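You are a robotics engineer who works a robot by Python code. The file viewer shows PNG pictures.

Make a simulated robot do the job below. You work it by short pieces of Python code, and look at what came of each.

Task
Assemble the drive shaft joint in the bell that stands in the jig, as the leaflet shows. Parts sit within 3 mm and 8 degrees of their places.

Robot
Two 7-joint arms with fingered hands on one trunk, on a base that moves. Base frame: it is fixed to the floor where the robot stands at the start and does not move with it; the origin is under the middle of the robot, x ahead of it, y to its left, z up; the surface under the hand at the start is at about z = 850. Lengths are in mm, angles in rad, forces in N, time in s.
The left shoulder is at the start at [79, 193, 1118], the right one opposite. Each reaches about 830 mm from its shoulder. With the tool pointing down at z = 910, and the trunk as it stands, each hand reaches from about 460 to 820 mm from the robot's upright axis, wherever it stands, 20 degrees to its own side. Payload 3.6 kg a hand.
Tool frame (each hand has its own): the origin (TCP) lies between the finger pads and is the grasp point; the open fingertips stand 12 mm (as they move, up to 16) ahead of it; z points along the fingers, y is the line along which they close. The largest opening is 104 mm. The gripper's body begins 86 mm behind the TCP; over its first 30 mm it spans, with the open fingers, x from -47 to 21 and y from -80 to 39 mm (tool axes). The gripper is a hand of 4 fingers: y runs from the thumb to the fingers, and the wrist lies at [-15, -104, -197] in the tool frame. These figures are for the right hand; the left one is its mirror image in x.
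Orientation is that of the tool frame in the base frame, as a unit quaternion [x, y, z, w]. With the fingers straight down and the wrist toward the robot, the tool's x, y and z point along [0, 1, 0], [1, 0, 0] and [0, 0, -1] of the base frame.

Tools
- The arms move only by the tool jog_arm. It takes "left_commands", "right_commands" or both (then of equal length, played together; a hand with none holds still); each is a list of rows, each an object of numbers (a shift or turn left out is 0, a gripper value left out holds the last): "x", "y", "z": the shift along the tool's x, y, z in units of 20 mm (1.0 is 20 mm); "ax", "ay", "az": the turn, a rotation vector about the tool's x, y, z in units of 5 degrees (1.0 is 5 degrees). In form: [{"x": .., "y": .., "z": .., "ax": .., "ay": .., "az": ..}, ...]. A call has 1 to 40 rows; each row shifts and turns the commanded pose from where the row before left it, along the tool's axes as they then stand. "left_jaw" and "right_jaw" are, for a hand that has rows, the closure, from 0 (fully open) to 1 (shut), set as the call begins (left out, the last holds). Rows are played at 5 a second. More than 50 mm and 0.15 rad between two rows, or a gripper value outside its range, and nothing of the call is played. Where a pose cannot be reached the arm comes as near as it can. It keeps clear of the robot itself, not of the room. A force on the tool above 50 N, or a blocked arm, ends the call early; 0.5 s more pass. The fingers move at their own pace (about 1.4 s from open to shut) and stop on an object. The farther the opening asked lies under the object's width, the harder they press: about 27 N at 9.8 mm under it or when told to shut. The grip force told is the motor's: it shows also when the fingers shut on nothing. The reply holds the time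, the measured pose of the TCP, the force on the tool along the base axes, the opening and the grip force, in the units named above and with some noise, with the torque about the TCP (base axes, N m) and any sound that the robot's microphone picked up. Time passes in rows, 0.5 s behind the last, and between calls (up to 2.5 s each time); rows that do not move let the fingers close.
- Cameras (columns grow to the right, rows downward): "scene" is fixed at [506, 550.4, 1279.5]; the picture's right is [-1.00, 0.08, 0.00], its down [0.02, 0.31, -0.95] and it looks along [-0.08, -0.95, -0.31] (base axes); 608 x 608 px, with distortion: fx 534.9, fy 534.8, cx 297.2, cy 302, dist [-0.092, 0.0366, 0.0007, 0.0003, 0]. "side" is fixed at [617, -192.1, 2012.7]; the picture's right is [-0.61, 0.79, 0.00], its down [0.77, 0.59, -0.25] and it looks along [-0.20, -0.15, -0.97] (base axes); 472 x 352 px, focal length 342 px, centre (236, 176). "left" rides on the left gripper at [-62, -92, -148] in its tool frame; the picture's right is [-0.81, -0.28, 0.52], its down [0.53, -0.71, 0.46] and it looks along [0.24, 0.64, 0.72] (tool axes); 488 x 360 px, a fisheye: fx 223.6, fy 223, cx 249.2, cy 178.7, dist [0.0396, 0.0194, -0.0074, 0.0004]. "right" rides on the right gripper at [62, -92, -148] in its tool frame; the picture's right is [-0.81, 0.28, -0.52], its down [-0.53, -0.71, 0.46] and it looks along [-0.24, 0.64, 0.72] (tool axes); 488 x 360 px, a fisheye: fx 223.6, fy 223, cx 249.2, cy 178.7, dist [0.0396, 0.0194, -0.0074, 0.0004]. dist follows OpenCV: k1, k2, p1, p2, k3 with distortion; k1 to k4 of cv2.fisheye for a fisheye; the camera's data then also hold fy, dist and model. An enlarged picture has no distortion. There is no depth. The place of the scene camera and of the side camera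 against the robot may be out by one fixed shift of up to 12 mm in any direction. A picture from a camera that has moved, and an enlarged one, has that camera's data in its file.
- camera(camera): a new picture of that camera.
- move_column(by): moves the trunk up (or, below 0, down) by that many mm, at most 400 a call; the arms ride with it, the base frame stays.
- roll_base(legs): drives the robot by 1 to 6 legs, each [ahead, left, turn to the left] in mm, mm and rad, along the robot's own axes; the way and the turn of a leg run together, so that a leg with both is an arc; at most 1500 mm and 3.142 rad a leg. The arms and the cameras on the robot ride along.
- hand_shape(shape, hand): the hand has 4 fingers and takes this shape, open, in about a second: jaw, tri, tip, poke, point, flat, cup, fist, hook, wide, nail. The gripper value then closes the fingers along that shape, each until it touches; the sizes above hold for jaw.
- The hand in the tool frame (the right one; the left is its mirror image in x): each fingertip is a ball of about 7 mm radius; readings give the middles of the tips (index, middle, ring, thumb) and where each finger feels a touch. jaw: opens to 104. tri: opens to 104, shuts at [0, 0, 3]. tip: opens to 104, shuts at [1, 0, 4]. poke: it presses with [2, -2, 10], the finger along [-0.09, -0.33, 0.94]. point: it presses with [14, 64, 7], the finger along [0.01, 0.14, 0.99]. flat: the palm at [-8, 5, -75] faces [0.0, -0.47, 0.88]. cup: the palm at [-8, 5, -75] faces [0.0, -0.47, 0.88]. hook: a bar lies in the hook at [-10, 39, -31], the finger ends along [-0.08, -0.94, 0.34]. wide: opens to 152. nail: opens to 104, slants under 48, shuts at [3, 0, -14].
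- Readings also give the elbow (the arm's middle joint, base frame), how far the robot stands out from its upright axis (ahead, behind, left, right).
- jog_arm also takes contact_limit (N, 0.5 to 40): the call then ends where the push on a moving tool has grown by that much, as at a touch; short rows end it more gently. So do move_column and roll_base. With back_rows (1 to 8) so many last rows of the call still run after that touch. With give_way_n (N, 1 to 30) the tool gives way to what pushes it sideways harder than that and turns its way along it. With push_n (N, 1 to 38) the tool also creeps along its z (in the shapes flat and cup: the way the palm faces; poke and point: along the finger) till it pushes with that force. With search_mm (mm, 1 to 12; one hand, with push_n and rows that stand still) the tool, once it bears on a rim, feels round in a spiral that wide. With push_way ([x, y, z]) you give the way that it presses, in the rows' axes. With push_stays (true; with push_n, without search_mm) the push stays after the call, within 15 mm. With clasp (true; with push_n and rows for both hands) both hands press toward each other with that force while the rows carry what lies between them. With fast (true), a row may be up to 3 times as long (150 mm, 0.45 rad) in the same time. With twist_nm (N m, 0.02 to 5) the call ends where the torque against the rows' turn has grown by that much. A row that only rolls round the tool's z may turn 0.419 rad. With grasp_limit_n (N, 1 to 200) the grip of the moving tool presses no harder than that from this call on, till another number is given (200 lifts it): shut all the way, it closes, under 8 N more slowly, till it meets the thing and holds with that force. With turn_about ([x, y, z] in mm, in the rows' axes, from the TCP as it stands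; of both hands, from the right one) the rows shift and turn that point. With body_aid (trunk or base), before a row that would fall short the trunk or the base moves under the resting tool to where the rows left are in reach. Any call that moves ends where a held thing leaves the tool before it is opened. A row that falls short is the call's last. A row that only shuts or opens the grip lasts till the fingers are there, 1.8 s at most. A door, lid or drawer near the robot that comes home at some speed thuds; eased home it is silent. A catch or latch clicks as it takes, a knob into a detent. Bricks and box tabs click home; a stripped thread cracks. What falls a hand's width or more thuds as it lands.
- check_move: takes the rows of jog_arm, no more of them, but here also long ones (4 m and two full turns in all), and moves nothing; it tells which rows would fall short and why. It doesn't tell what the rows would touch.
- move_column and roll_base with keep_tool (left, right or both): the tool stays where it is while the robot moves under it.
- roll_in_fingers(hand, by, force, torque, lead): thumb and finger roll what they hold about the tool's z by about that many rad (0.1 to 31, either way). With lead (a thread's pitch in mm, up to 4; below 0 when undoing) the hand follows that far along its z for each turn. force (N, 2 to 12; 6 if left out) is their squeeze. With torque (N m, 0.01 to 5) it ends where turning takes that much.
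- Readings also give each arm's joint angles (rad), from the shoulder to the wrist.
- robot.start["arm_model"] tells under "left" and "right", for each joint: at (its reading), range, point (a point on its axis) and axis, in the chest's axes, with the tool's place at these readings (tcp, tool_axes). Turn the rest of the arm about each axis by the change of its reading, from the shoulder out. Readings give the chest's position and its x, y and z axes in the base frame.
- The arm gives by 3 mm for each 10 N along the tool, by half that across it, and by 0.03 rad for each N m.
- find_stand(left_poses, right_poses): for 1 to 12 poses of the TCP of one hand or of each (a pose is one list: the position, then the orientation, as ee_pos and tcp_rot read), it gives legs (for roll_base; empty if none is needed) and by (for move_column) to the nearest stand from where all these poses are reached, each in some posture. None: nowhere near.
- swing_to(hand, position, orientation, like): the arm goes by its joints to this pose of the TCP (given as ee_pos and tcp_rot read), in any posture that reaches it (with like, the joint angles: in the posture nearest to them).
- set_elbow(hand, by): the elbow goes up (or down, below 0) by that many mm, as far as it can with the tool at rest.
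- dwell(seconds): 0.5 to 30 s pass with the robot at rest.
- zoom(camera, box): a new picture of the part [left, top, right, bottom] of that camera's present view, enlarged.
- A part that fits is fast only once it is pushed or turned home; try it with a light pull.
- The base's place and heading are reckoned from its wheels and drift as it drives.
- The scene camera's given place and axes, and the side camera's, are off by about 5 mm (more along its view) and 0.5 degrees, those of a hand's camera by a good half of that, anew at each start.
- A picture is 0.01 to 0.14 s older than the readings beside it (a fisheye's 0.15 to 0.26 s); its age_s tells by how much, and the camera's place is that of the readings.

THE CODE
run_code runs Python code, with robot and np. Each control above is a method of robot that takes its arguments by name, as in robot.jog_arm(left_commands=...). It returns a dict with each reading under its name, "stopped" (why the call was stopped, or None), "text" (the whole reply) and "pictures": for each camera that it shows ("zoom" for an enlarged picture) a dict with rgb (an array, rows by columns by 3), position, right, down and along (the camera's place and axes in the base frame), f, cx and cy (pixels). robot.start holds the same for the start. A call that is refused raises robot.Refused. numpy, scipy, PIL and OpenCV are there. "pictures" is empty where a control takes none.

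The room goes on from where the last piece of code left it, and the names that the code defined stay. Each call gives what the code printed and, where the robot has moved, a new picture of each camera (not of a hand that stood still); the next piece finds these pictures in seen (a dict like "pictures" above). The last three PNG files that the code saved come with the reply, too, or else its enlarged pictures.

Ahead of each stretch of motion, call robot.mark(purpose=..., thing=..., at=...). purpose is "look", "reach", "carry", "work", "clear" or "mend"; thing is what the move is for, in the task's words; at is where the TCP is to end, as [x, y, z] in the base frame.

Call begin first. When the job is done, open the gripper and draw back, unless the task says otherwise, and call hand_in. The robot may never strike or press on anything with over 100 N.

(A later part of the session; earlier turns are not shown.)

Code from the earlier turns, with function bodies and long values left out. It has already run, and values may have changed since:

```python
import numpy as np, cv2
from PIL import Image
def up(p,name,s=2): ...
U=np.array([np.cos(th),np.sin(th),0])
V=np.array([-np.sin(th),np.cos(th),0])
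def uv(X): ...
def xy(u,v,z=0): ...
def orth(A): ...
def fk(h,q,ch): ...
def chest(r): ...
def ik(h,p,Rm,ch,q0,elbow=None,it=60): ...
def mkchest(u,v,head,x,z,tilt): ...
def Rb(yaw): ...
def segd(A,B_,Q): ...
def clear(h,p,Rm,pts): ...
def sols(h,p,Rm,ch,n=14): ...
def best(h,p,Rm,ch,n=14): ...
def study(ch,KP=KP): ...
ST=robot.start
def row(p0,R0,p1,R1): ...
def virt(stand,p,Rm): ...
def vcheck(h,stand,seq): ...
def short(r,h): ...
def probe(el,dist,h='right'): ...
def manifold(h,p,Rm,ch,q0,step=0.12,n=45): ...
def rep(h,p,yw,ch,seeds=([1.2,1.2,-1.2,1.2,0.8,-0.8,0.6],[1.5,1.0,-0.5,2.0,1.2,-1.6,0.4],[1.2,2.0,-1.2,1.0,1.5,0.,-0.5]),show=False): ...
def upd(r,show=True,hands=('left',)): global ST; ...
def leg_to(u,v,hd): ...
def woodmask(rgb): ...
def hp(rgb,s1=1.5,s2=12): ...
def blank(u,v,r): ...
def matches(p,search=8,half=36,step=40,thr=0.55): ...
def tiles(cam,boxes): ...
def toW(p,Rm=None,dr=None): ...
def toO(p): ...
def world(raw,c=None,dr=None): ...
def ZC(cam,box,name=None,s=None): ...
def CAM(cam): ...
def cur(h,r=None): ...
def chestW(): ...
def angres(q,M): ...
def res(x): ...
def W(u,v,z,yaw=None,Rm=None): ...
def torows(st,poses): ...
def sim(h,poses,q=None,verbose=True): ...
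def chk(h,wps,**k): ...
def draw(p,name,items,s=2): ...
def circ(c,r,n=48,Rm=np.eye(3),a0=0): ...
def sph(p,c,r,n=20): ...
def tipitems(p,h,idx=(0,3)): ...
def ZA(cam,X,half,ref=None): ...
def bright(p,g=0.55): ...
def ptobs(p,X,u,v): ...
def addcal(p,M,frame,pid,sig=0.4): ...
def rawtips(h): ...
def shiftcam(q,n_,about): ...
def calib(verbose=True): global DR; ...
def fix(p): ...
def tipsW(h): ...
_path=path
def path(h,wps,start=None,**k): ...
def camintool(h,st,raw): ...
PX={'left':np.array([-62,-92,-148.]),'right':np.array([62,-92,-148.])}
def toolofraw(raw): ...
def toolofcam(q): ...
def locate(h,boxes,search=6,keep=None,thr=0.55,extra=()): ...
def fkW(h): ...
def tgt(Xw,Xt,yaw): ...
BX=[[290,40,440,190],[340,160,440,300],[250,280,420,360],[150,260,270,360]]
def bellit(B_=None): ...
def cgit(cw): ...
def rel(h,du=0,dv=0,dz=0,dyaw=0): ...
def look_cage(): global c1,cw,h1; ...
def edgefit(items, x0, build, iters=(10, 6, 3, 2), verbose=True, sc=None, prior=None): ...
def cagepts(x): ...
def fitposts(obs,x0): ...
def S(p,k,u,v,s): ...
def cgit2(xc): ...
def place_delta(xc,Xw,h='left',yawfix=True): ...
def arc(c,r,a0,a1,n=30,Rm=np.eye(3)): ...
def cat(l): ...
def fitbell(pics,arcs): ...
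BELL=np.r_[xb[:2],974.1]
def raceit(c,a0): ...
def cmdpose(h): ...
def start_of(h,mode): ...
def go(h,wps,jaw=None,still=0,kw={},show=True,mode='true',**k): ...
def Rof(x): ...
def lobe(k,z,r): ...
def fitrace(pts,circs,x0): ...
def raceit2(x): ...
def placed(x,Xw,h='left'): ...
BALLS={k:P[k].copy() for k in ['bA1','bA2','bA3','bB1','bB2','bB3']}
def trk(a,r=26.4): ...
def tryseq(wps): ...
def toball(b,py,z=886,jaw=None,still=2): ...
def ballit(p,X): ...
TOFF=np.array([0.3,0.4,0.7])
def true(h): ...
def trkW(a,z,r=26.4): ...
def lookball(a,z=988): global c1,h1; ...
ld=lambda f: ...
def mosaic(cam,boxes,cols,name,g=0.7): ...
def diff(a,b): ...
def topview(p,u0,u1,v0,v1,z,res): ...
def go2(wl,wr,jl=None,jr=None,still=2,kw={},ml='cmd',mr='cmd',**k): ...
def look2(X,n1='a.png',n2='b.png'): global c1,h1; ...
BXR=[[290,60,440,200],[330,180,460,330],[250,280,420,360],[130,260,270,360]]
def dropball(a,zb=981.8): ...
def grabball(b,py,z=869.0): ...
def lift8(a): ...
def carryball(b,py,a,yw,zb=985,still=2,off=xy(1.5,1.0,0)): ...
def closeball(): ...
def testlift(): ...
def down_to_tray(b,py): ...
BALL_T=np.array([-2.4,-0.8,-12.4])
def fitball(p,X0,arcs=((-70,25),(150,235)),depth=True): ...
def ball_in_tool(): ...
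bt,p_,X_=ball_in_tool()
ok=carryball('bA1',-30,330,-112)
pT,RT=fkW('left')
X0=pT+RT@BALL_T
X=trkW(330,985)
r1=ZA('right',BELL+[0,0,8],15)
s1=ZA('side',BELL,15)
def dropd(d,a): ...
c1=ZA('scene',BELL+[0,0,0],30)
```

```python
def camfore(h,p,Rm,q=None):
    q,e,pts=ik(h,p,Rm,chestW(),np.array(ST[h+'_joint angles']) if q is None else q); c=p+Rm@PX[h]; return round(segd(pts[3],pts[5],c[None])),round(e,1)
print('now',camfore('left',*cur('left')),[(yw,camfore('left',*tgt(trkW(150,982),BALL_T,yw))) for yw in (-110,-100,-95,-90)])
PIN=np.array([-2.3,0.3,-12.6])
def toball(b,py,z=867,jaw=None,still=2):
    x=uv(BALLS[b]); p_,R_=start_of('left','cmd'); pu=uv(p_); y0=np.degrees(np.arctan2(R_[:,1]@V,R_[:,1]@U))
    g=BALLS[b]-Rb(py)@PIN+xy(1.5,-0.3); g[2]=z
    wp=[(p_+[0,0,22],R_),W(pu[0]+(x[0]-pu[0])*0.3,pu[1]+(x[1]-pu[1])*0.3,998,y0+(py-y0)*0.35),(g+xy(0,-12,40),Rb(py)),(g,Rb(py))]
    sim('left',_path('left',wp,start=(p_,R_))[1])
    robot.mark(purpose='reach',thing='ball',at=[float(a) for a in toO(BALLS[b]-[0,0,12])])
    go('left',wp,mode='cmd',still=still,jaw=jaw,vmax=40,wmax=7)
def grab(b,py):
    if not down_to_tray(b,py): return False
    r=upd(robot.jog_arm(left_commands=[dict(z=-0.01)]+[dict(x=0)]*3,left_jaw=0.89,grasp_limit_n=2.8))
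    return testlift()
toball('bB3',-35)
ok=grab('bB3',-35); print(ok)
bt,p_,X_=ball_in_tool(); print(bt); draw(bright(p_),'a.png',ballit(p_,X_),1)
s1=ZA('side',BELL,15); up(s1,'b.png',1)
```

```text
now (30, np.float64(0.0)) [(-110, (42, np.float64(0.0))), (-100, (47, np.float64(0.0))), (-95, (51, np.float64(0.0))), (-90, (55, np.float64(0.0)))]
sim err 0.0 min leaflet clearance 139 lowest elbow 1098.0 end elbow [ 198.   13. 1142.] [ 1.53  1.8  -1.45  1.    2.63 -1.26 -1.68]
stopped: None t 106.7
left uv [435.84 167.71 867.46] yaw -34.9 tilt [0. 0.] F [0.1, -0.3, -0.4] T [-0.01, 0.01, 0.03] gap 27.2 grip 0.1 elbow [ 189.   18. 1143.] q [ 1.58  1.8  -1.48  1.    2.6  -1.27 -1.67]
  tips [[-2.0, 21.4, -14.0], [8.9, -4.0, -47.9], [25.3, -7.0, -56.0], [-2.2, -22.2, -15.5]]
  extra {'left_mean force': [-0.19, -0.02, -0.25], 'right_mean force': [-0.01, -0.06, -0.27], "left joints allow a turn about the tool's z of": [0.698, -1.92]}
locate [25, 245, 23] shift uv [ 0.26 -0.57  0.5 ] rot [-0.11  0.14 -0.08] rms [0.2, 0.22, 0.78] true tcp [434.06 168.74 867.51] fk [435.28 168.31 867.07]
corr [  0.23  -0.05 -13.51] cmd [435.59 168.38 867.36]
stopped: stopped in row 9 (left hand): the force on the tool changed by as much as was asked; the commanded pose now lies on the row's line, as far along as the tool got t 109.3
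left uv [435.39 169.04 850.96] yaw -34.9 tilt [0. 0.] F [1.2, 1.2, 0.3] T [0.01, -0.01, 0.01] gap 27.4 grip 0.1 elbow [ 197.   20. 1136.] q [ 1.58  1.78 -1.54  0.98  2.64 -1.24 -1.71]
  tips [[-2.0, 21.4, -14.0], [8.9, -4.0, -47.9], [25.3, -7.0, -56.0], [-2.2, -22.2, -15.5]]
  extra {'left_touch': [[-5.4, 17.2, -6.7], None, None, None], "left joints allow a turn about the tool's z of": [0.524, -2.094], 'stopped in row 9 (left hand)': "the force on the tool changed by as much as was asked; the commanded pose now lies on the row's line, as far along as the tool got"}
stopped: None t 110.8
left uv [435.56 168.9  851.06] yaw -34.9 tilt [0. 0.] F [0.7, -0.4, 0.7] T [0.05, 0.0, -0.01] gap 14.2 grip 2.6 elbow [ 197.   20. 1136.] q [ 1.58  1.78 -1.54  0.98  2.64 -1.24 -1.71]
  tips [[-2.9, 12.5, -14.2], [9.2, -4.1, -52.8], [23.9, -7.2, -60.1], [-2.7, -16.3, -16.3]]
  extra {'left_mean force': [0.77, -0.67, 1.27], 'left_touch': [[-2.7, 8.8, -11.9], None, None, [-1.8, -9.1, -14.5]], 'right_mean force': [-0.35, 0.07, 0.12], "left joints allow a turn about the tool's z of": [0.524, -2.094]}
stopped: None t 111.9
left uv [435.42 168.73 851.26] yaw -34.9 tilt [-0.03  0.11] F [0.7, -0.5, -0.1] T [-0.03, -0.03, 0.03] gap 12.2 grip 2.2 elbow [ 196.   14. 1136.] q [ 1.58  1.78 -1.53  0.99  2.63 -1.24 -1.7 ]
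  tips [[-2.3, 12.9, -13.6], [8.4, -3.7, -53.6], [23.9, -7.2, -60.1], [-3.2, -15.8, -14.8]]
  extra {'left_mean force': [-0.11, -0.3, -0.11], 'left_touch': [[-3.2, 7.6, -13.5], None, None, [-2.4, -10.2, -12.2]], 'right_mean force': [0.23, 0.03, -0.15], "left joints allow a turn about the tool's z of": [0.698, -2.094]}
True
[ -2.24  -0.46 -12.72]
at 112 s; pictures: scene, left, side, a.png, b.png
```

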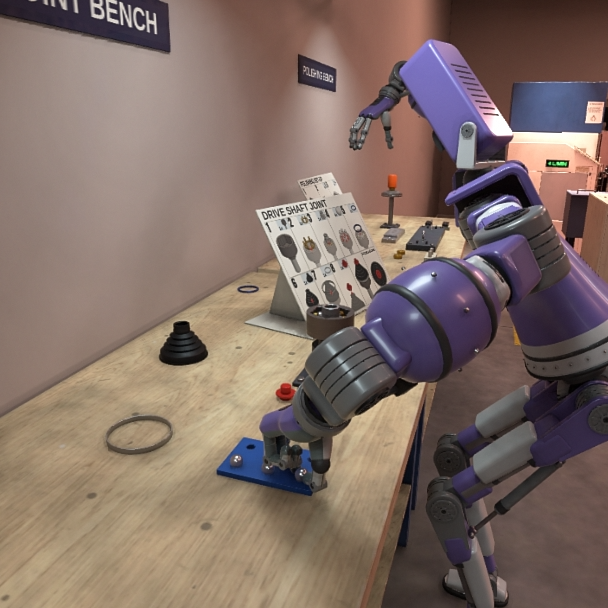

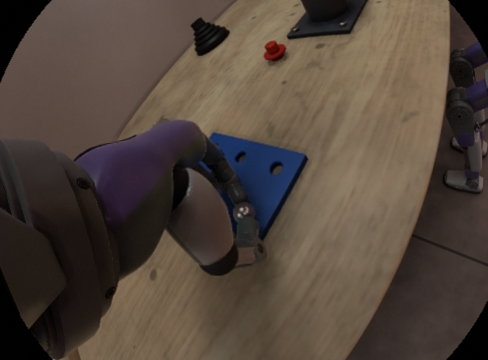

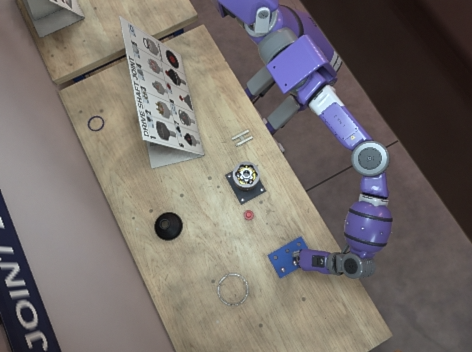

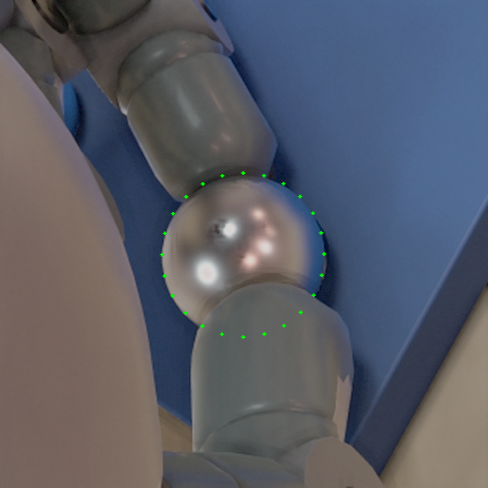

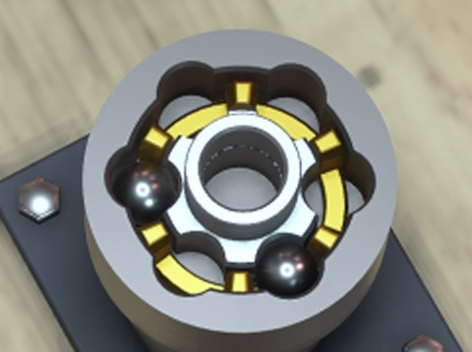

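```python
old=p_
robot.mark(purpose='carry',thing='ball',at=[float(c) for c in toO(trkW(210,969))])
print(testlift())
bt,p_,X_=ball_in_tool(); print(bt)
Image.fromarray(np.hstack([bright(old)['rgb'],bright(p_)['rgb']])).save('a.png')
c1=ZA('scene',BALLS['bB3']+[0,0,6],25); draw(c1,'b.png',ballit(c1,BALLS['bB3']),1)
```

```text
stopped: None t 113.0
left uv [436.11 168.37 855.16] yaw -34.9 tilt [0. 0.] F [0.5, -0.6, -1.1] T [0.04, 0.02, 0.02] gap 12.1 grip 2.7 elbow [ 192.   18. 1137.] q [ 1.58  1.79 -1.52  0.99  2.63 -1.25 -1.7 ]
  tips [[-2.3, 12.9, -13.6], [8.6, -4.0, -52.2], [23.9, -7.2, -60.1], [-3.2, -15.8, -14.8]]
  extra {'left_mean force': [-0.36, 0.28, -0.28], 'left_touch': [[-2.8, 7.8, -12.6], None, None, [-1.8, -8.6, -12.6]], 'right_mean force': [0.21, -0.28, -0.2], "left joints allow a turn about the tool's z of": [0.524, -2.094]}
True
[ -2.37  -0.82 -12.41]
at 113 s; pictures: scene, left, side, a.png, b.png
```

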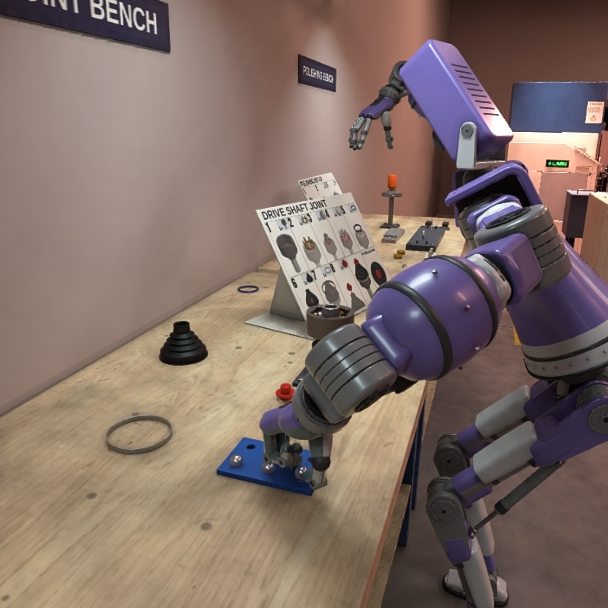

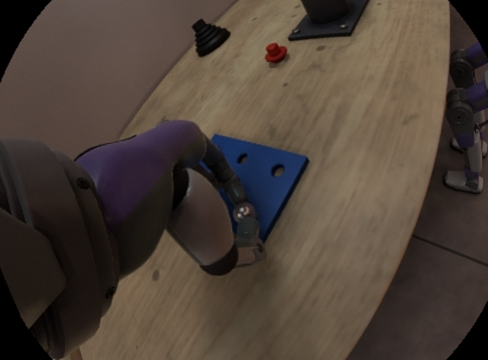

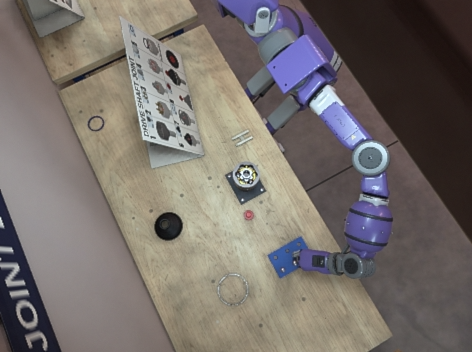

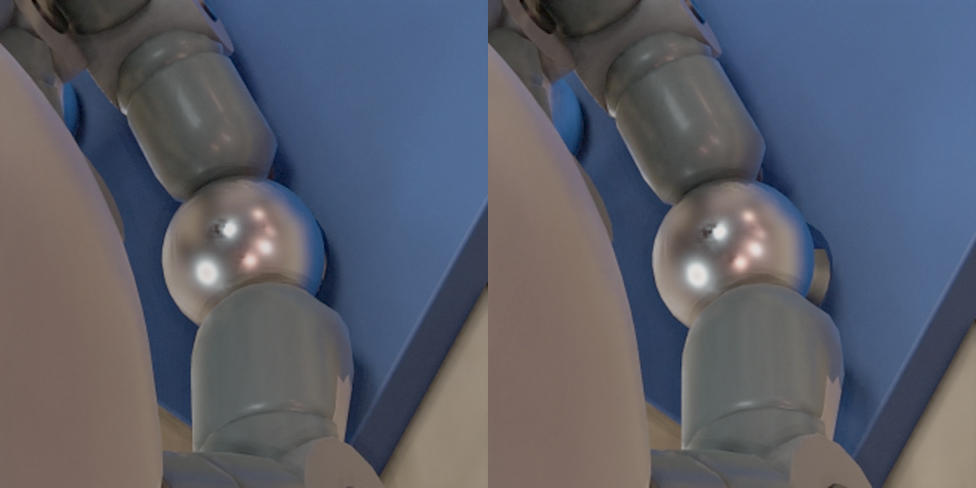

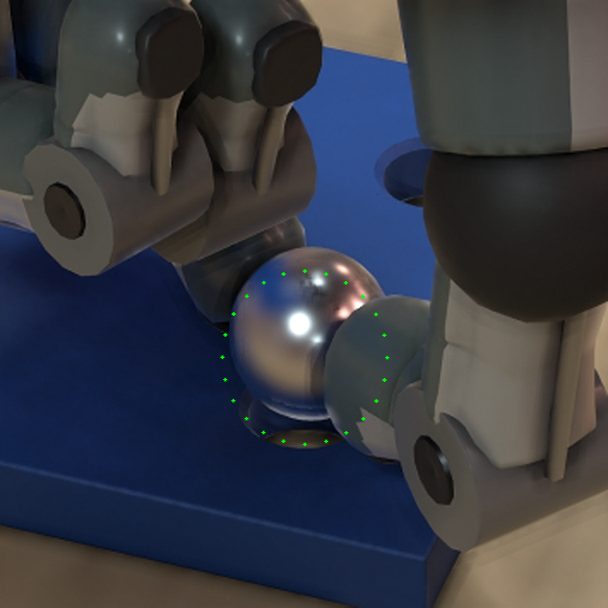

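```python
def place(b,py,a,yw,BXs):
    ok=carryball(b,py,a,yw,off=xy(1.3,0.5,0))
    if not ok: return False
    locate('left',BXs); bt,p_,X_=ball_in_tool(); pT,RT=true('left'); X=pT+RT@bt; d=trkW(a,981.8)-X; print('ball in tool',bt,'corr',uv(d))
    c1=ZA('scene',BELL+[0,0,8],30); draw(bright(c1,.7),'a.png',ballit(c1,X),1)
    if np.hypot(*d[:2])>3.5 or np.abs(bt-BALL_T).max()>1.5: return False
    dropd(d,a)
    h1=ZC('left',[205,170,305,270]); up(bright(h1),'b.png',1); return True
print(place('bB3',-35,210,-62,BX))
```

```text
sim err 0.0 min leaflet clearance 144 lowest elbow 1136.0 end elbow [ 149.   -6. 1194.] [ 1.51  2.02 -0.94  2.24  2.33 -1.04 -0.97]
20 ok
stopped: None t 117.1
left uv [ 470.87 -160.19  971.16] yaw -62.1 tilt [ 0.12 -0.23] F [0.3, -0.4, -0.1] T [0.03, 0.01, 0.01] gap 12.1 grip 2.1 elbow [ 143.   -2. 1192.] q [ 1.53  2.01 -0.96  2.23  2.32 -1.05 -0.96]
  tips [[-2.3, 12.9, -13.6], [8.6, -4.0, -52.2], [24.8, -6.2, -58.7], [-3.2, -15.8, -14.8]]
  extra {'left_mean force': [-0.26, -0.23, -0.5], 'left_touch': [[-3.4, 7.4, -12.6], None, None, [-1.5, -9.3, -13.1]], 'right_mean force': [-0.01, 0.2, -0.19], "left joints allow a turn about the tool's z of": [1.396, -0.698]}
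locate [70, 27, 65, 122] shift uv [-0.43 -0.45 -0.32] rot [-0.05  0.01  0.01] rms [0.24, 0.15, 0.25, 0.22] true tcp [ 468.43 -159.14  971.57] fk [ 469.3  -158.05  971.63]
ball in tool [ -2.17  -0.72 -12.57] corr [-1.68 -0.49 -2.34]
None 12.1 1.7
stopped: None t 119.3
left uv [ 467.55 -159.53  971.66] yaw -62.1 tilt [ 0.12 -0.23] F [0.0, 0.6, -0.2] T [0.02, 0.01, -0.01] gap 26.7 grip 0.1 elbow [ 140.    0. 1194.] q [ 1.53  2.02 -0.96  2.24  2.32 -1.04 -0.97]
  tips [[-2.0, 21.1, -13.2], [8.0, -4.3, -48.0], [24.5, -6.4, -56.2], [-2.3, -21.5, -15.7]]
  extra {'left_mean force': [-0.03, -0.1, -0.15], 'right_mean force': [0.01, -0.01, -0.02], "left joints allow a turn about the tool's z of": [1.396, -0.698]}
True
at 119 s; pictures: scene, left, side, a.png, b.png
```

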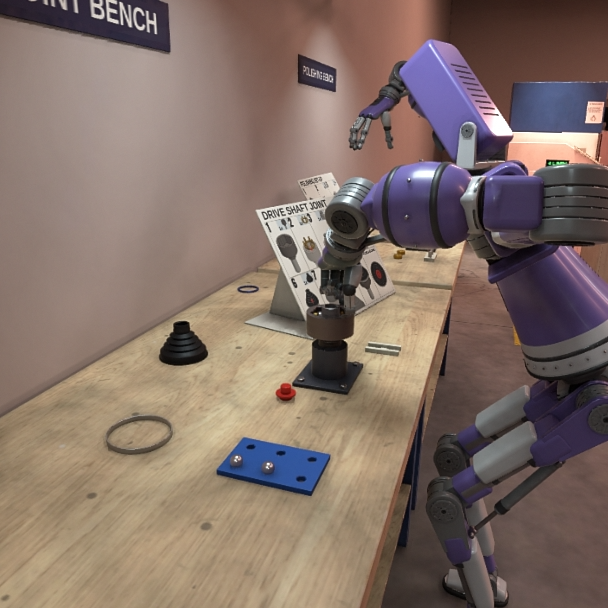

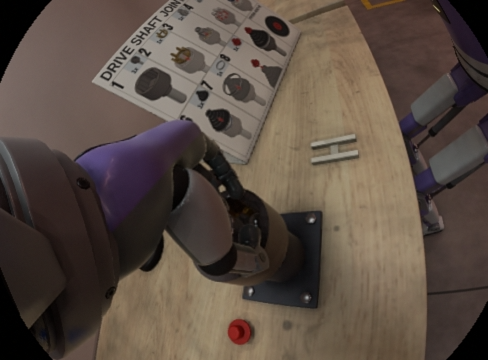

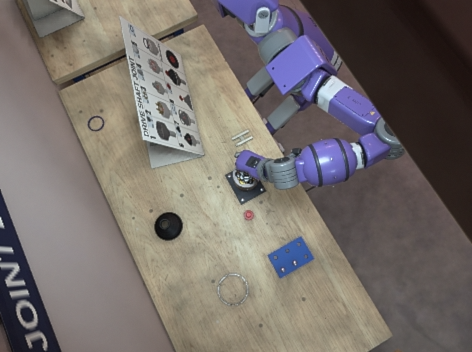

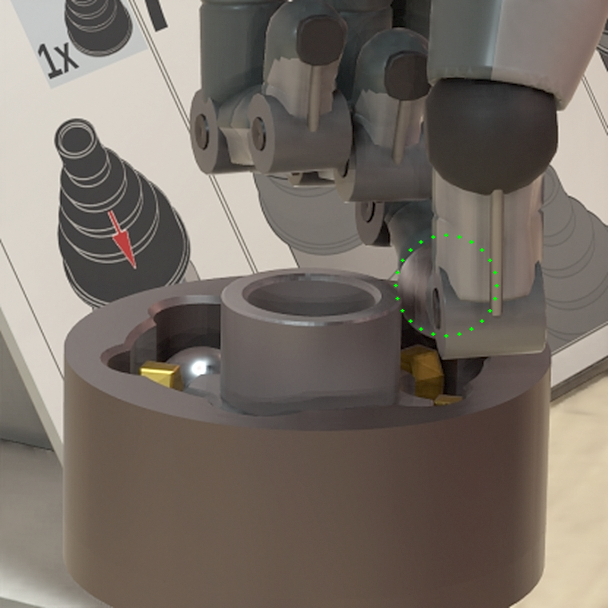

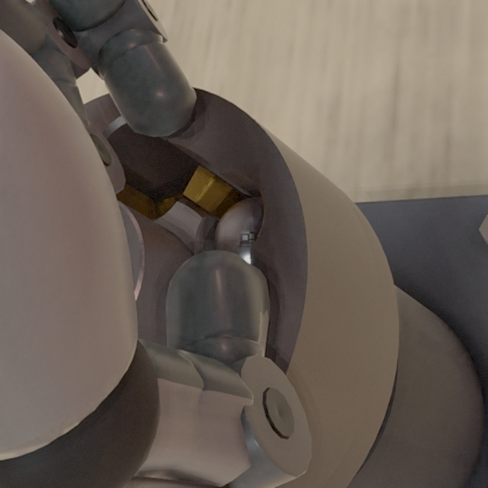

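```python
PIN=np.array([-2.3,0.0,-12.6])
def grab(b,py):
    if not down_to_tray(b,py): return False
    r=upd(robot.jog_arm(left_commands=[dict(z=-0.012)]+[dict(x=0)]*3,left_jaw=0.91,grasp_limit_n=2.8),show=False); print(r['left_finger_gap'],r['left_grasp_force'],r.get('left_touch'),r.get('left_mean force'))
    r=upd(robot.jog_arm(left_commands=[dict(z=-0.05),dict(z=-0.07),dict(z=-0.1)]+[dict(x=0)]*2))
    t=r.get('left_touch')
    return bool(r['stopped'] is None and t and t[0] and t[3] and abs(t[0][0]-t[3][0])<2.8 and t[0][1]-t[3][1]>14.5 and r['left_grasp_force']>1.5)
toball('bB2',-27)
ok=grab('bB2',-27); print(ok)
bt,p_,X_=ball_in_tool(); print(bt); draw(bright(p_),'a.png',ballit(p_,X_),1)
s1=ZA('side',BELL,15); up(s1,'b.png',1)
ST0=start_of('left','cmd'); x=uv(BALLS['bB2'])
for yw in (-20,-23,-26):
    tg=tgt(trkW(270,981)+xy(0.5,0.5),BALL_T,yw); print(yw,tryseq([W(x[0],x[1],900,-27),W(x[0],x[1]-100,985,-27),(tg[0]+[0,0,25],tg[1]),tg]))
```

```text
sim err 0.0 min leaflet clearance 153 lowest elbow 1134.0 end elbow [ 212.   15. 1134.] [ 1.54  1.75 -1.38  1.02  2.54 -1.15 -1.47]
stopped: None t 122.2
left uv [482.01 167.89 865.96] yaw -27.2 tilt [-0.07 -0.15] F [0.2, -0.3, -0.7] T [0.01, 0.03, -0.03] gap 26.7 grip 0.1 elbow [ 210.   20. 1135.] q [ 1.54  1.74 -1.38  1.01  2.54 -1.16 -1.48]
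  tips [[-2.0, 21.1, -13.2], [8.0, -4.3, -48.0], [24.5, -6.4, -56.2], [-2.3, -21.5, -15.7]]
  extra {'left_mean force': [-0.34, 0.31, -0.26], 'right_mean force': [0.08, 0.33, -0.06], "left joints allow a turn about the tool's z of": [0.524, -1.745]}
locate [35, 1, 216, 28] shift uv [-0.98  1.62 -0.04] rot [-0.16  0.12  0.05] rms [0.23, 0.22, 0.18, 0.51] true tcp [479.83 168.19 867.29] fk [481.22 168.13 866.85]
corr [ -0.61   0.48 -13.29] cmd [480.48 168.22 867.18]
stopped: stopped in row 9 (left hand): the force on the tool changed by as much as was asked; the commanded pose now lies on the row's line, as far along as the tool got t 124.8
left uv [480.07 167.61 849.56] yaw -27.2 tilt [-0.07 -0.15] F [0.8, -0.3, 0.8] T [-0.03, 0.0, 0.0] gap 27.2 grip 0.0 elbow [ 213.   20. 1130.] q [ 1.53  1.73 -1.43  1.    2.59 -1.13 -1.52]
  tips [[-2.1, 20.7, -13.9], [8.0, -4.3, -48.0], [24.5, -6.4, -56.2], [-2.3, -21.5, -15.7]]
  extra {'left_touch': [[-5.3, 15.8, -7.0], None, None, None], "left joints allow a turn about the tool's z of": [0.524, -1.745], 'stopped in row 9 (left hand)': "the force on the tool changed by as much as was asked; the commanded pose now lies on the row's line, as far along as the tool got"}
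13.8 3.1 [[-3.1, 9.7, -12.1], None, None, [-1.4, -8.9, -13.4]] [0.43, -0.52, 0.45]
stopped: None t 127.6
left uv [480.04 169.23 853.36] yaw -27.2 tilt [-0.07 -0.15] F [0.3, -0.3, 0.4] T [-0.03, -0.04, 0.03] gap 13.8 grip 2.5 elbow [ 209.   20. 1133.] q [ 1.53  1.73 -1.42  1.    2.58 -1.14 -1.51]
  tips [[-3.1, 13.8, -14.1], [7.1, -4.5, -52.2], [25.4, -5.7, -60.7], [-2.8, -14.5, -15.0]]
  extra {'left_mean force': [-0.02, 0.41, 0.05], 'left_touch': [[-3.9, 7.8, -13.0], None, None, [-2.3, -8.8, -14.6]], 'right_mean force': [0.42, -0.4, -0.4], "left joints allow a turn about the tool's z of": [0.524, -1.745]}
True
[ -2.45   0.03 -12.96]
-20 ok
-23 ok
-26 ok
at 128 s; pictures: scene, left, side, a.png, b.png
```

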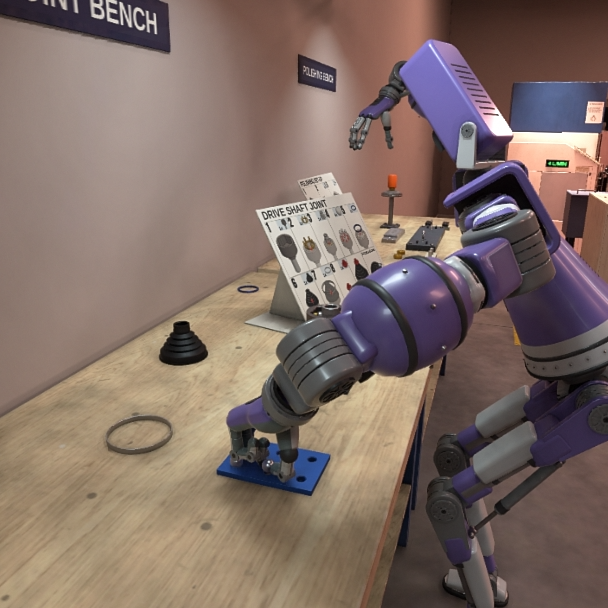

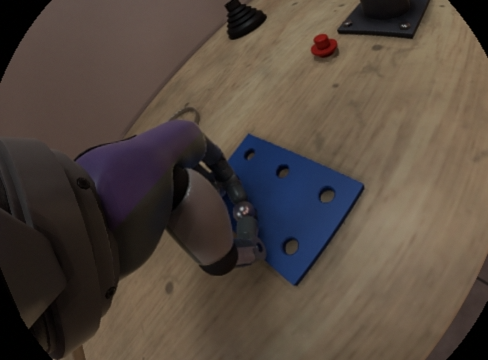

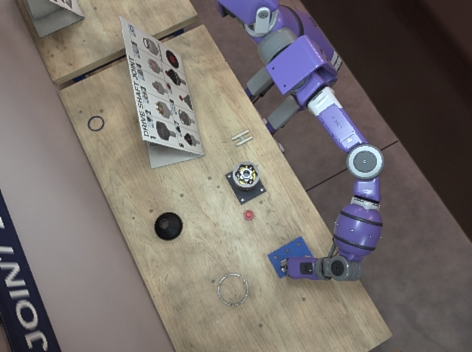

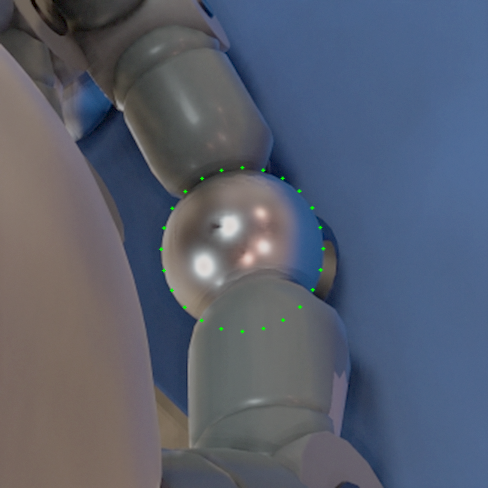

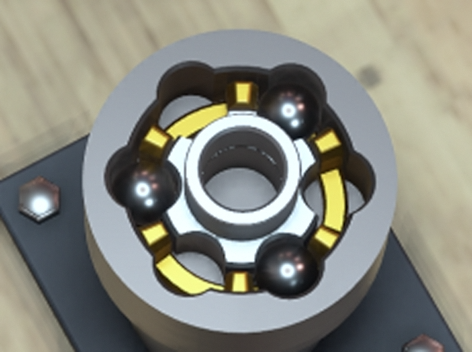

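```python
import inspect
ok=place('bB2',-27,270,-21,BXR); print(ok)
```

```text
sim err 0.0 min leaflet clearance 138 lowest elbow 1132.0 end elbow [ 143.  -54. 1290.] [ 1.13  2.31 -0.73  2.49  1.98 -0.45 -0.03]
21 ok
stopped: None t 132.0
left uv [ 488.82 -170.31  971.96] yaw -21.2 tilt [-0.09  0.21] F [0.2, 0.3, -0.7] T [-0.01, 0.01, 0.01] gap 12.7 grip 2.6 elbow [ 137.  -52. 1291.] q [ 1.13  2.32 -0.74  2.48  2.   -0.46 -0.05]
  tips [[-3.3, 13.4, -13.5], [7.1, -4.5, -52.2], [25.4, -5.7, -60.7], [-2.8, -14.5, -15.0]]
  extra {'left_mean force': [-0.17, -0.3, -0.51], 'left_touch': [[-3.1, 8.3, -13.4], None, None, [-2.4, -9.0, -14.1]], 'right_mean force': [0.18, 0.03, -0.06], "left joints allow a turn about the tool's z of": [2.094, 0.0]}
locate [66, 18, 42, 148] shift uv [-0.12  0.2  -0.27] rot [-0.02  0.01  0.07] rms [0.18, 0.11, 0.15, 0.31] true tcp [ 488.2  -170.37  971.57] fk [ 490.5  -169.89  973.28]
ball in tool [ -2.28  -0.43 -12.71] corr [ 0.33 -0.83 -2.48]
None 12.7 3.0
stopped: None t 134.2
left uv [ 489.94 -171.68  970.56] yaw -21.3 tilt [-0.04  0.11] F [-0.1, -0.2, 0.6] T [-0.01, -0.02, 0.0] gap 25.9 grip 0.0 elbow [ 138.  -52. 1295.] q [ 1.12  2.32 -0.73  2.49  1.99 -0.45 -0.04]
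  tips [[-2.0, 20.4, -12.5], [8.5, -3.8, -47.7], [24.2, -6.7, -56.2], [-2.0, -22.5, -14.7]]
  extra {'left_mean force': [0.25, 0.14, -0.28], 'right_mean force': [0.02, 0.06, 0.1], "left joints allow a turn about the tool's z of": [2.094, 0.0]}
True
at 134 s; pictures: scene, left, side, a.png, b.png
```

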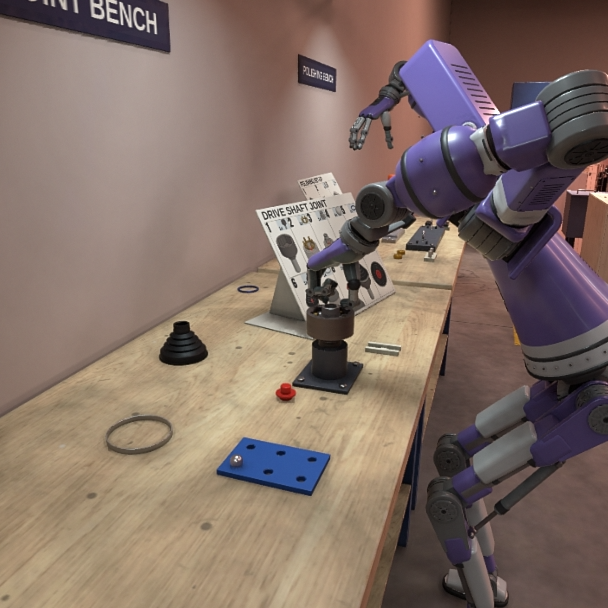

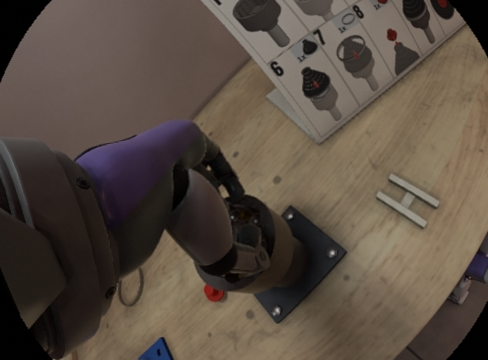

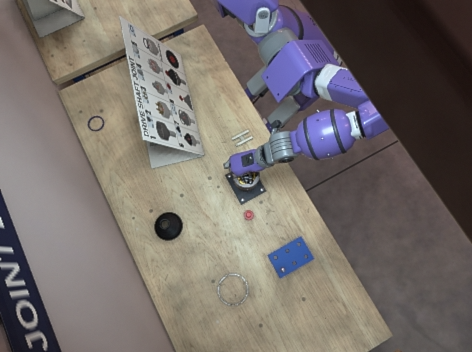

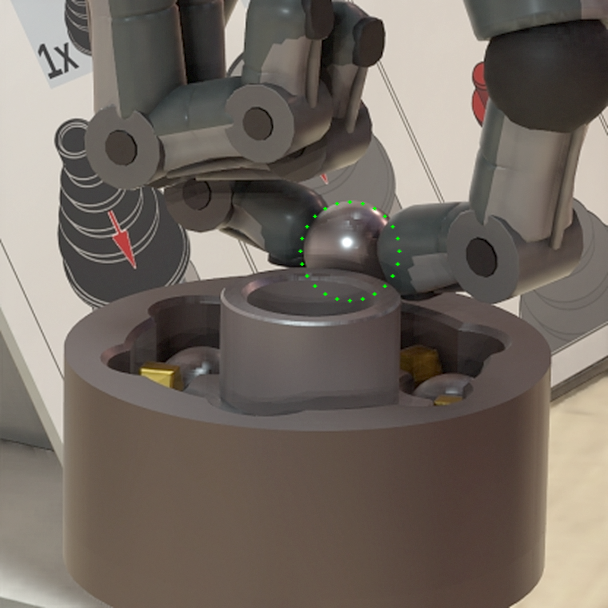

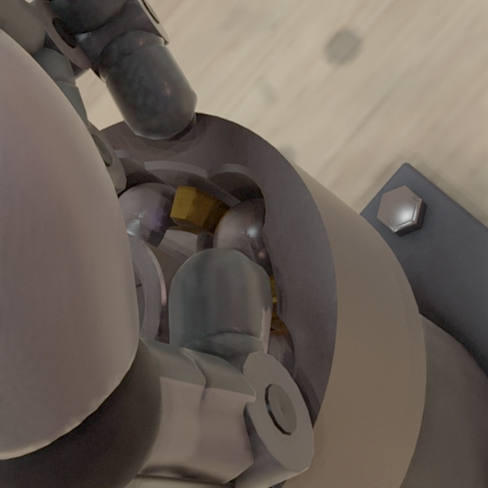

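```python
for py in (-20,-25,-30,-35):
    b='bB1'; x=uv(BALLS[b]); p_,R_=start_of('left','cmd'); pu=uv(p_); y0=-21
    g=BALLS[b]-Rb(py)@PIN+xy(1.5,-0.3); g[2]=867
    g2=g.copy(); g2[2]=849
    wp=[(p_+[0,0,22],R_),W(pu[0]+(x[0]-pu[0])*0.3,pu[1]+(x[1]-pu[1])*0.3,998,y0+(py-y0)*0.35),(g+xy(0,-12,40),Rb(py)),(g,Rb(py)),(g2,Rb(py))]
    st,po=_path('left',wp,start=(p_,R_)); sim('left',po)
    print(py,short(robot.check_move(left_commands=torows((p_,R_),po)),'left'))
```

```text
sim err 0.0 min leaflet clearance 144 lowest elbow 1121.0 end elbow [ 239.   16. 1121.] [ 1.43  1.66 -1.27  0.98  2.5  -1.03 -1.33]
-20 ok
sim err 0.1 min leaflet clearance 144 lowest elbow 1113.0 end elbow [ 250.   15. 1113.] [ 1.41  1.61 -1.22  0.9   2.48 -1.13 -1.42]
-25 ok
sim err 0.1 min leaflet clearance 144 lowest elbow 1105.0 end elbow [ 263.   14. 1105.] [ 1.4   1.56 -1.15  0.81  2.45 -1.23 -1.5 ]
-30 ok
sim err 0.1 min leaflet clearance 144 lowest elbow 1094.0 end elbow [ 277.   12. 1094.] [ 1.4   1.5  -1.07  0.71  2.37 -1.34 -1.57]
-35 ok
at 134 s; pictures: scene, side
```

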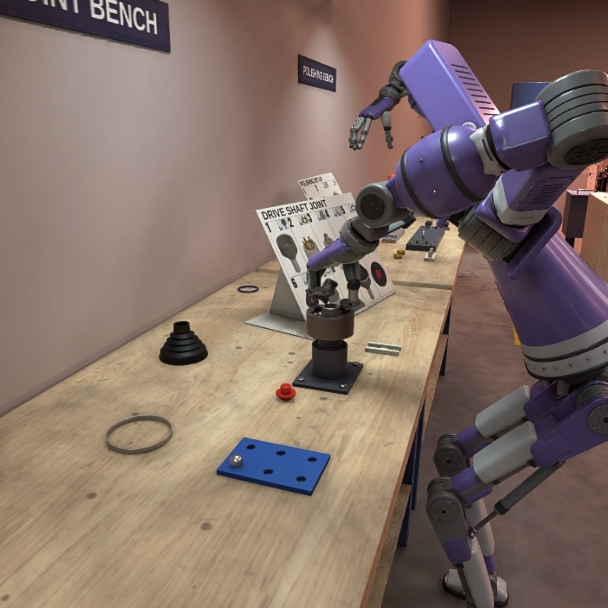

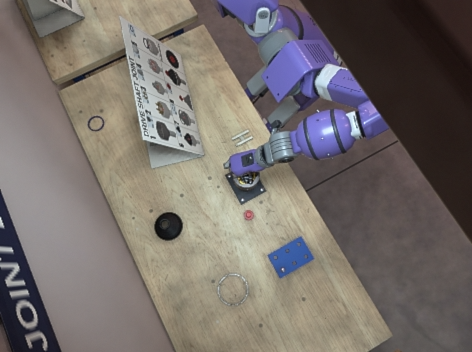

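```python
toball('bB1',-22)
c1=ZA('scene',BALLS['bB1']+[0,0,8],35); draw(bright(c1,.8),'a.png',ballit(c1,BALLS['bB1']),1)
c2=ZA('side',BELL,50); up(bright(c2,.7),'b.png',1)
```

```text
sim err 0.1 min leaflet clearance 144 lowest elbow 1123.0 end elbow [ 239.   16. 1123.] [ 1.44  1.66 -1.21  0.97  2.45 -1.1  -1.32]
stopped: None t 137.6
left uv [526.56 167.27 867.16] yaw -21.9 tilt [-0.19  0.17] F [-0.1, -0.5, -0.5] T [0.0, -0.01, 0.02] gap 26.0 grip 0.1 elbow [ 232.   25. 1126.] q [ 1.43  1.66 -1.19  0.98  2.43 -1.1  -1.31]
  tips [[-2.0, 20.4, -12.5], [8.5, -3.8, -47.7], [24.2, -6.7, -56.2], [-2.0, -22.5, -14.7]]
  extra {'left_mean force': [0.18, -0.17, -0.39], 'right_mean force': [-0.02, -0.28, 0.08], "left joints allow a turn about the tool's z of": [0.349, -0.873]}
at 138 s; pictures: scene, left, side, a.png, b.png
```

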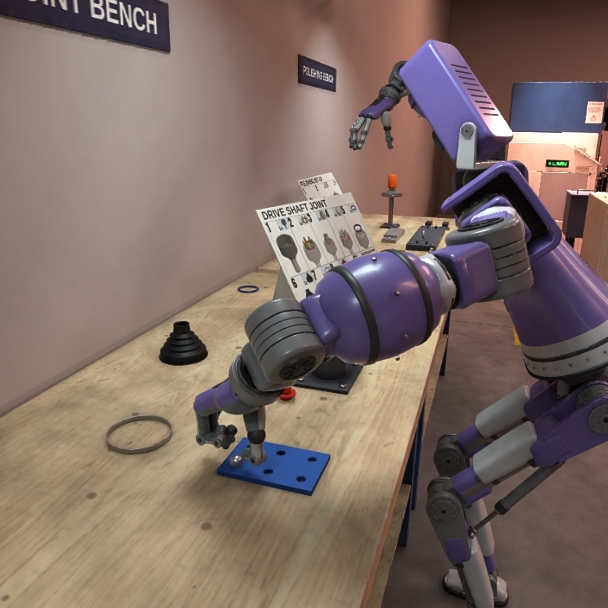

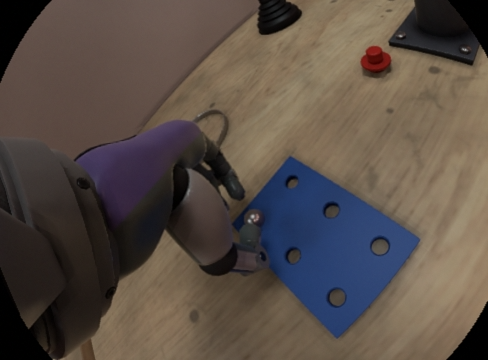

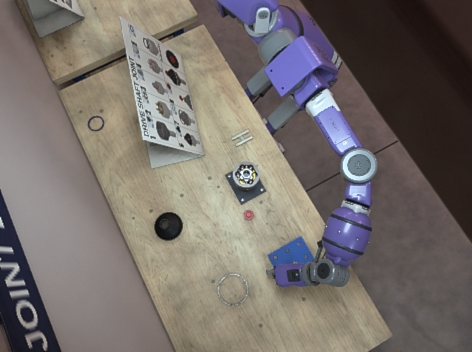

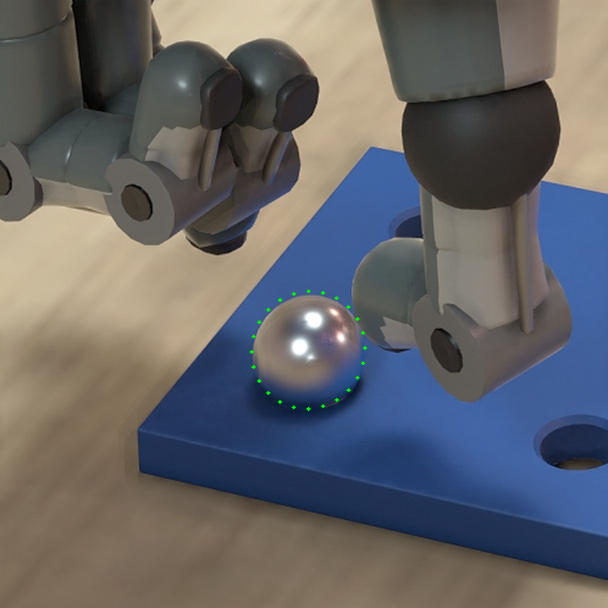

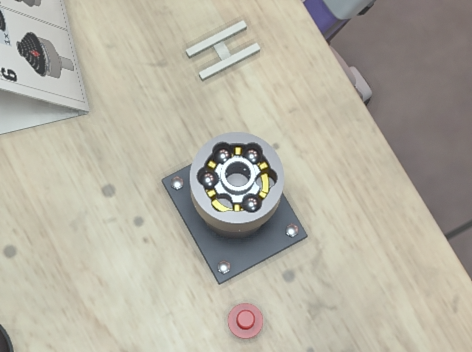

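```python
ok=grab('bB1',-22); print(ok)
c1=ZA('scene',BALLS['bB1']+[0,0,8],35); draw(bright(c1,.8),'a.png',ballit(c1,BALLS['bB1']),1)
print(ball_in_tool()[0])
```

```text
locate [35, 4, 229, 26] shift uv [-1.87 -0.73  0.94] rot [-0.01  0.05  0.03] rms [0.29, 0.22, 0.18, 0.14] true tcp [523.56 167.64 867.53] fk [526.68 167.58 868.61]
corr [  0.72   0.79 -13.53] cmd [525.54 168.16 866.68]
stopped: stopped in row 9 (left hand): the force on the tool changed by as much as was asked; the commanded pose now lies on the row's line, as far along as the tool got t 140.1
left uv [525.76 168.67 848.66] yaw -21.9 tilt [-0.19  0.17] F [0.1, 0.7, 0.7] T [0.01, -0.01, 0.0] gap 27.0 grip 0.1 elbow [ 239.   22. 1116.] q [ 1.41  1.63 -1.22  0.94  2.48 -1.08 -1.35]
  tips [[-2.2, 20.4, -12.8], [8.5, -3.8, -47.7], [24.2, -6.7, -56.2], [-1.8, -21.5, -15.3]]
  extra {'left_touch': [[-6.2, 17.0, -7.6], None, None, None], "left joints allow a turn about the tool's z of": [0.349, -0.698], 'stopped in row 9 (left hand)': "the force on the tool changed by as much as was asked; the commanded pose now lies on the row's line, as far along as the tool got"}
14.1 2.7 [[-3.7, 8.9, -13.4], None, None, [-2.8, -8.3, -13.1]] [0.88, 0.22, 0.84]
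stopped: None t 142.9
left uv [526.97 169.4  854.26] yaw -21.8 tilt [-0.19  0.17] F [-0.2, -0.4, -0.4] T [0.04, 0.04, -0.03] gap 13.3 grip 3.0 elbow [ 236.   24. 1118.] q [ 1.41  1.64 -1.22  0.95  2.47 -1.08 -1.34]
  tips [[-4.0, 13.2, -13.6], [8.2, -4.3, -52.2], [24.9, -6.4, -59.9], [-2.8, -16.1, -15.1]]
  extra {'left_mean force': [-0.28, 0.27, -0.36], 'left_touch': [[-4.6, 8.4, -12.9], None, None, [-3.3, -8.8, -14.1]], 'right_mean force': [0.05, -0.21, -0.1], "left joints allow a turn about the tool's z of": [0.349, -0.698]}
True
[ -4.03  -0.1  -12.18]
at 143 s; pictures: scene, left, side, a.png
```

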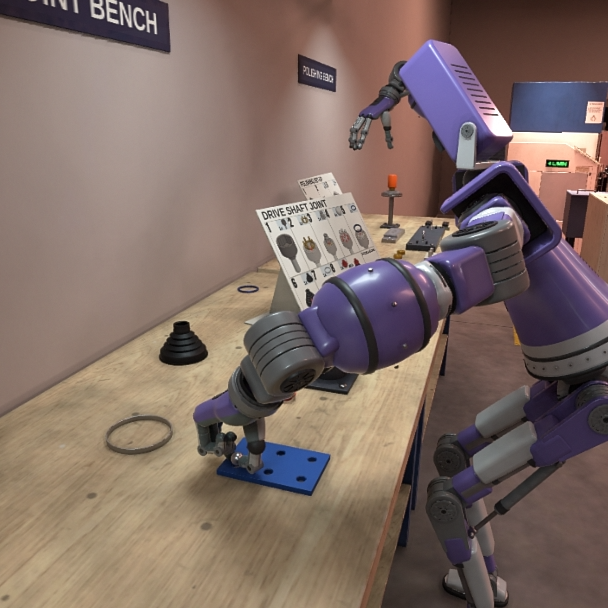

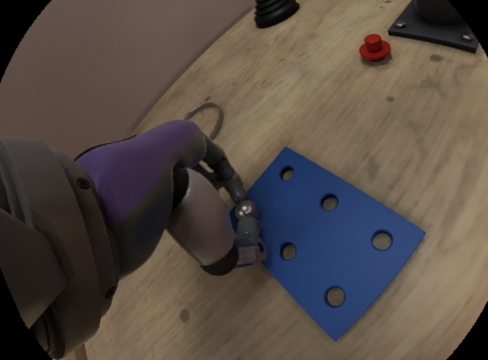

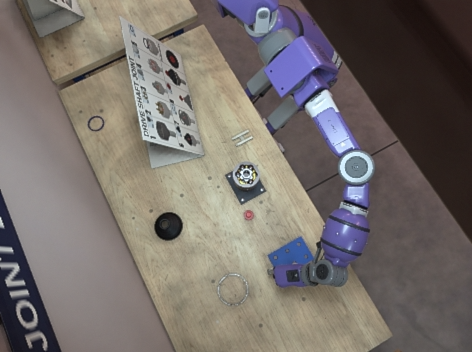

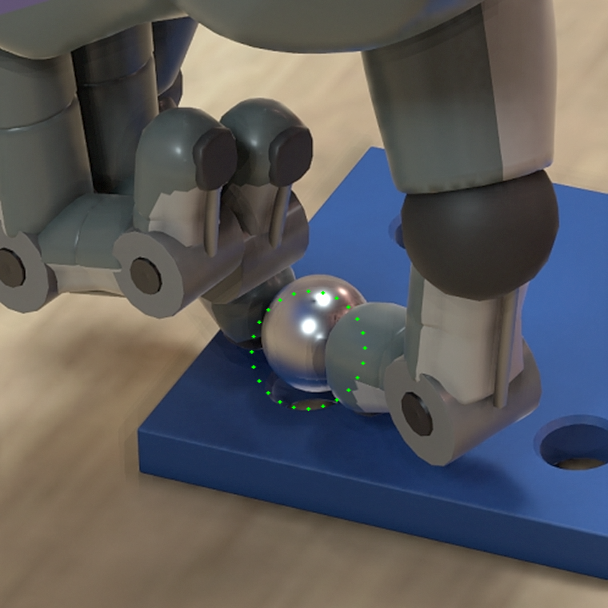

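```python
r=upd(robot.dwell(seconds=0.5)); print(ball_in_tool()[0])
```

```text
stopped: None t 143.4
left uv [527.14 169.25 854.26] yaw -21.9 tilt [-0.19  0.17] F [-0.4, 0.6, 0.3] T [-0.01, 0.01, 0.01] gap 13.3 grip 2.8 elbow [ 236.   24. 1118.] q [ 1.41  1.64 -1.22  0.95  2.47 -1.08 -1.34]
  tips [[-4.0, 13.2, -13.6], [8.2, -4.3, -52.2], [24.9, -6.4, -59.9], [-2.8, -16.1, -15.1]]
  extra {'left_mean force': [0.24, 0.06, -0.04], 'left_touch': [[-4.3, 7.9, -13.0], None, None, [-3.5, -9.0, -13.9]], 'right_mean force': [-0.23, -0.3, 0.18]}
[ -4.06  -0.09 -12.18]
at 143 s; pictures: scene, side, 829_zoom.png
```

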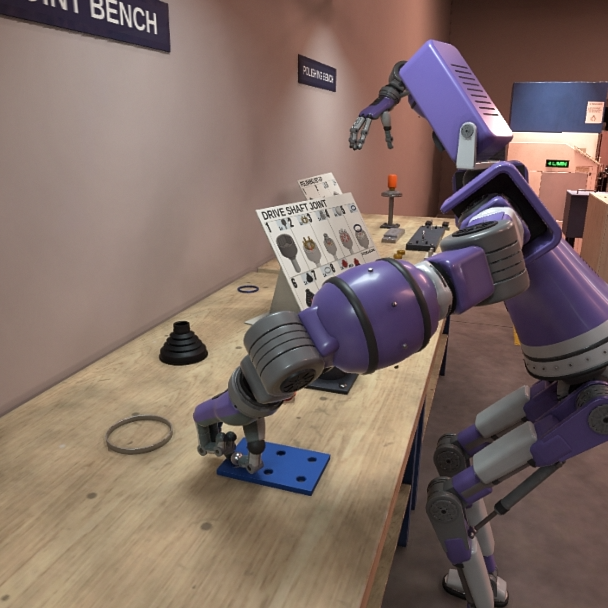

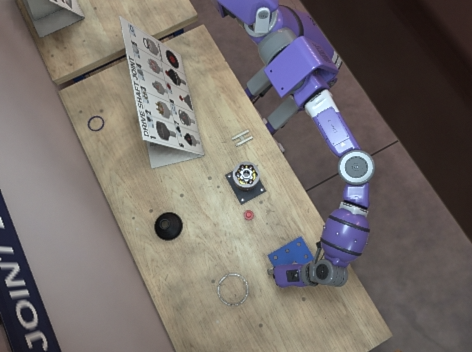

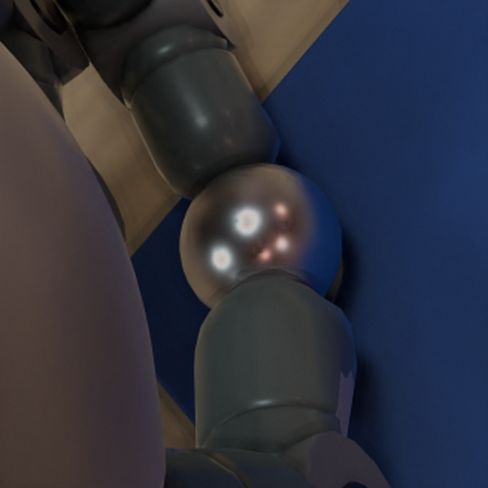

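```python
BALL_T0=BALL_T.copy(); BALL_T=np.array([-3.9,-0.2,-12.3])
ok=place('bB1',-22,30,-60,BX); print(ok)
BALL_T=BALL_T0.copy()
```

```text
sim err 0.0 min leaflet clearance 145 lowest elbow 1120.0 end elbow [ 189.    8. 1167.] [ 1.52  1.86 -0.91  2.05  2.25 -1.13 -0.92]
19 ok
stopped: None t 147.3
left uv [ 512.44 -131.89  970.56] yaw -60.0 tilt [-0.11 -0.01] F [-0.6, 0.6, 0.9] T [0.02, -0.01, 0.0] gap 13.2 grip 3.3 elbow [ 182.   14. 1170.] q [ 1.5   1.86 -0.89  2.05  2.25 -1.13 -0.92]
  tips [[-3.1, 12.3, -14.5], [8.2, -4.3, -52.2], [24.9, -6.4, -59.9], [-2.8, -16.1, -15.1]]
  extra {'left_mean force': [0.49, -0.01, -0.51], 'left_touch': [[-4.2, 6.5, -12.6], None, None, [-2.3, -10.1, -14.2]], 'right_mean force': [0.29, 0.12, 0.33], "left joints allow a turn about the tool's z of": [1.222, -1.222]}
locate [88, 25, 69, 150] shift uv [-0.65 -1.05  0.29] rot [ 0.11 -0.03  0.05] rms [0.19, 0.12, 0.24, 0.19] true tcp [ 512.74 -131.98  971.28] fk [ 515.03 -131.47  972.48]
ball in tool [ -4.43  -0.   -12.22] corr [ 1.28  0.62 -1.7 ]
None 13.1 2.2
stopped: None t 149.8
left uv [ 516.69 -131.18  970.36] yaw -60.0 tilt [-0.01  0.11] F [0.3, 0.2, -0.3] T [0.0, 0.0, -0.01] gap 26.7 grip 0.2 elbow [ 185.   14. 1168.] q [ 1.5   1.85 -0.89  2.04  2.25 -1.13 -0.92]
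  tips [[-1.7, 21.0, -14.1], [8.1, -4.0, -47.9], [24.8, -7.2, -54.6], [-2.7, -20.7, -15.2]]
  extra {'left_mean force': [-0.3, 0.03, -0.03], 'right_mean force': [-0.05, -0.07, -0.01], "left joints allow a turn about the tool's z of": [1.222, -1.222]}
True
at 150 s; pictures: scene, left, side, a.png, b.png
```

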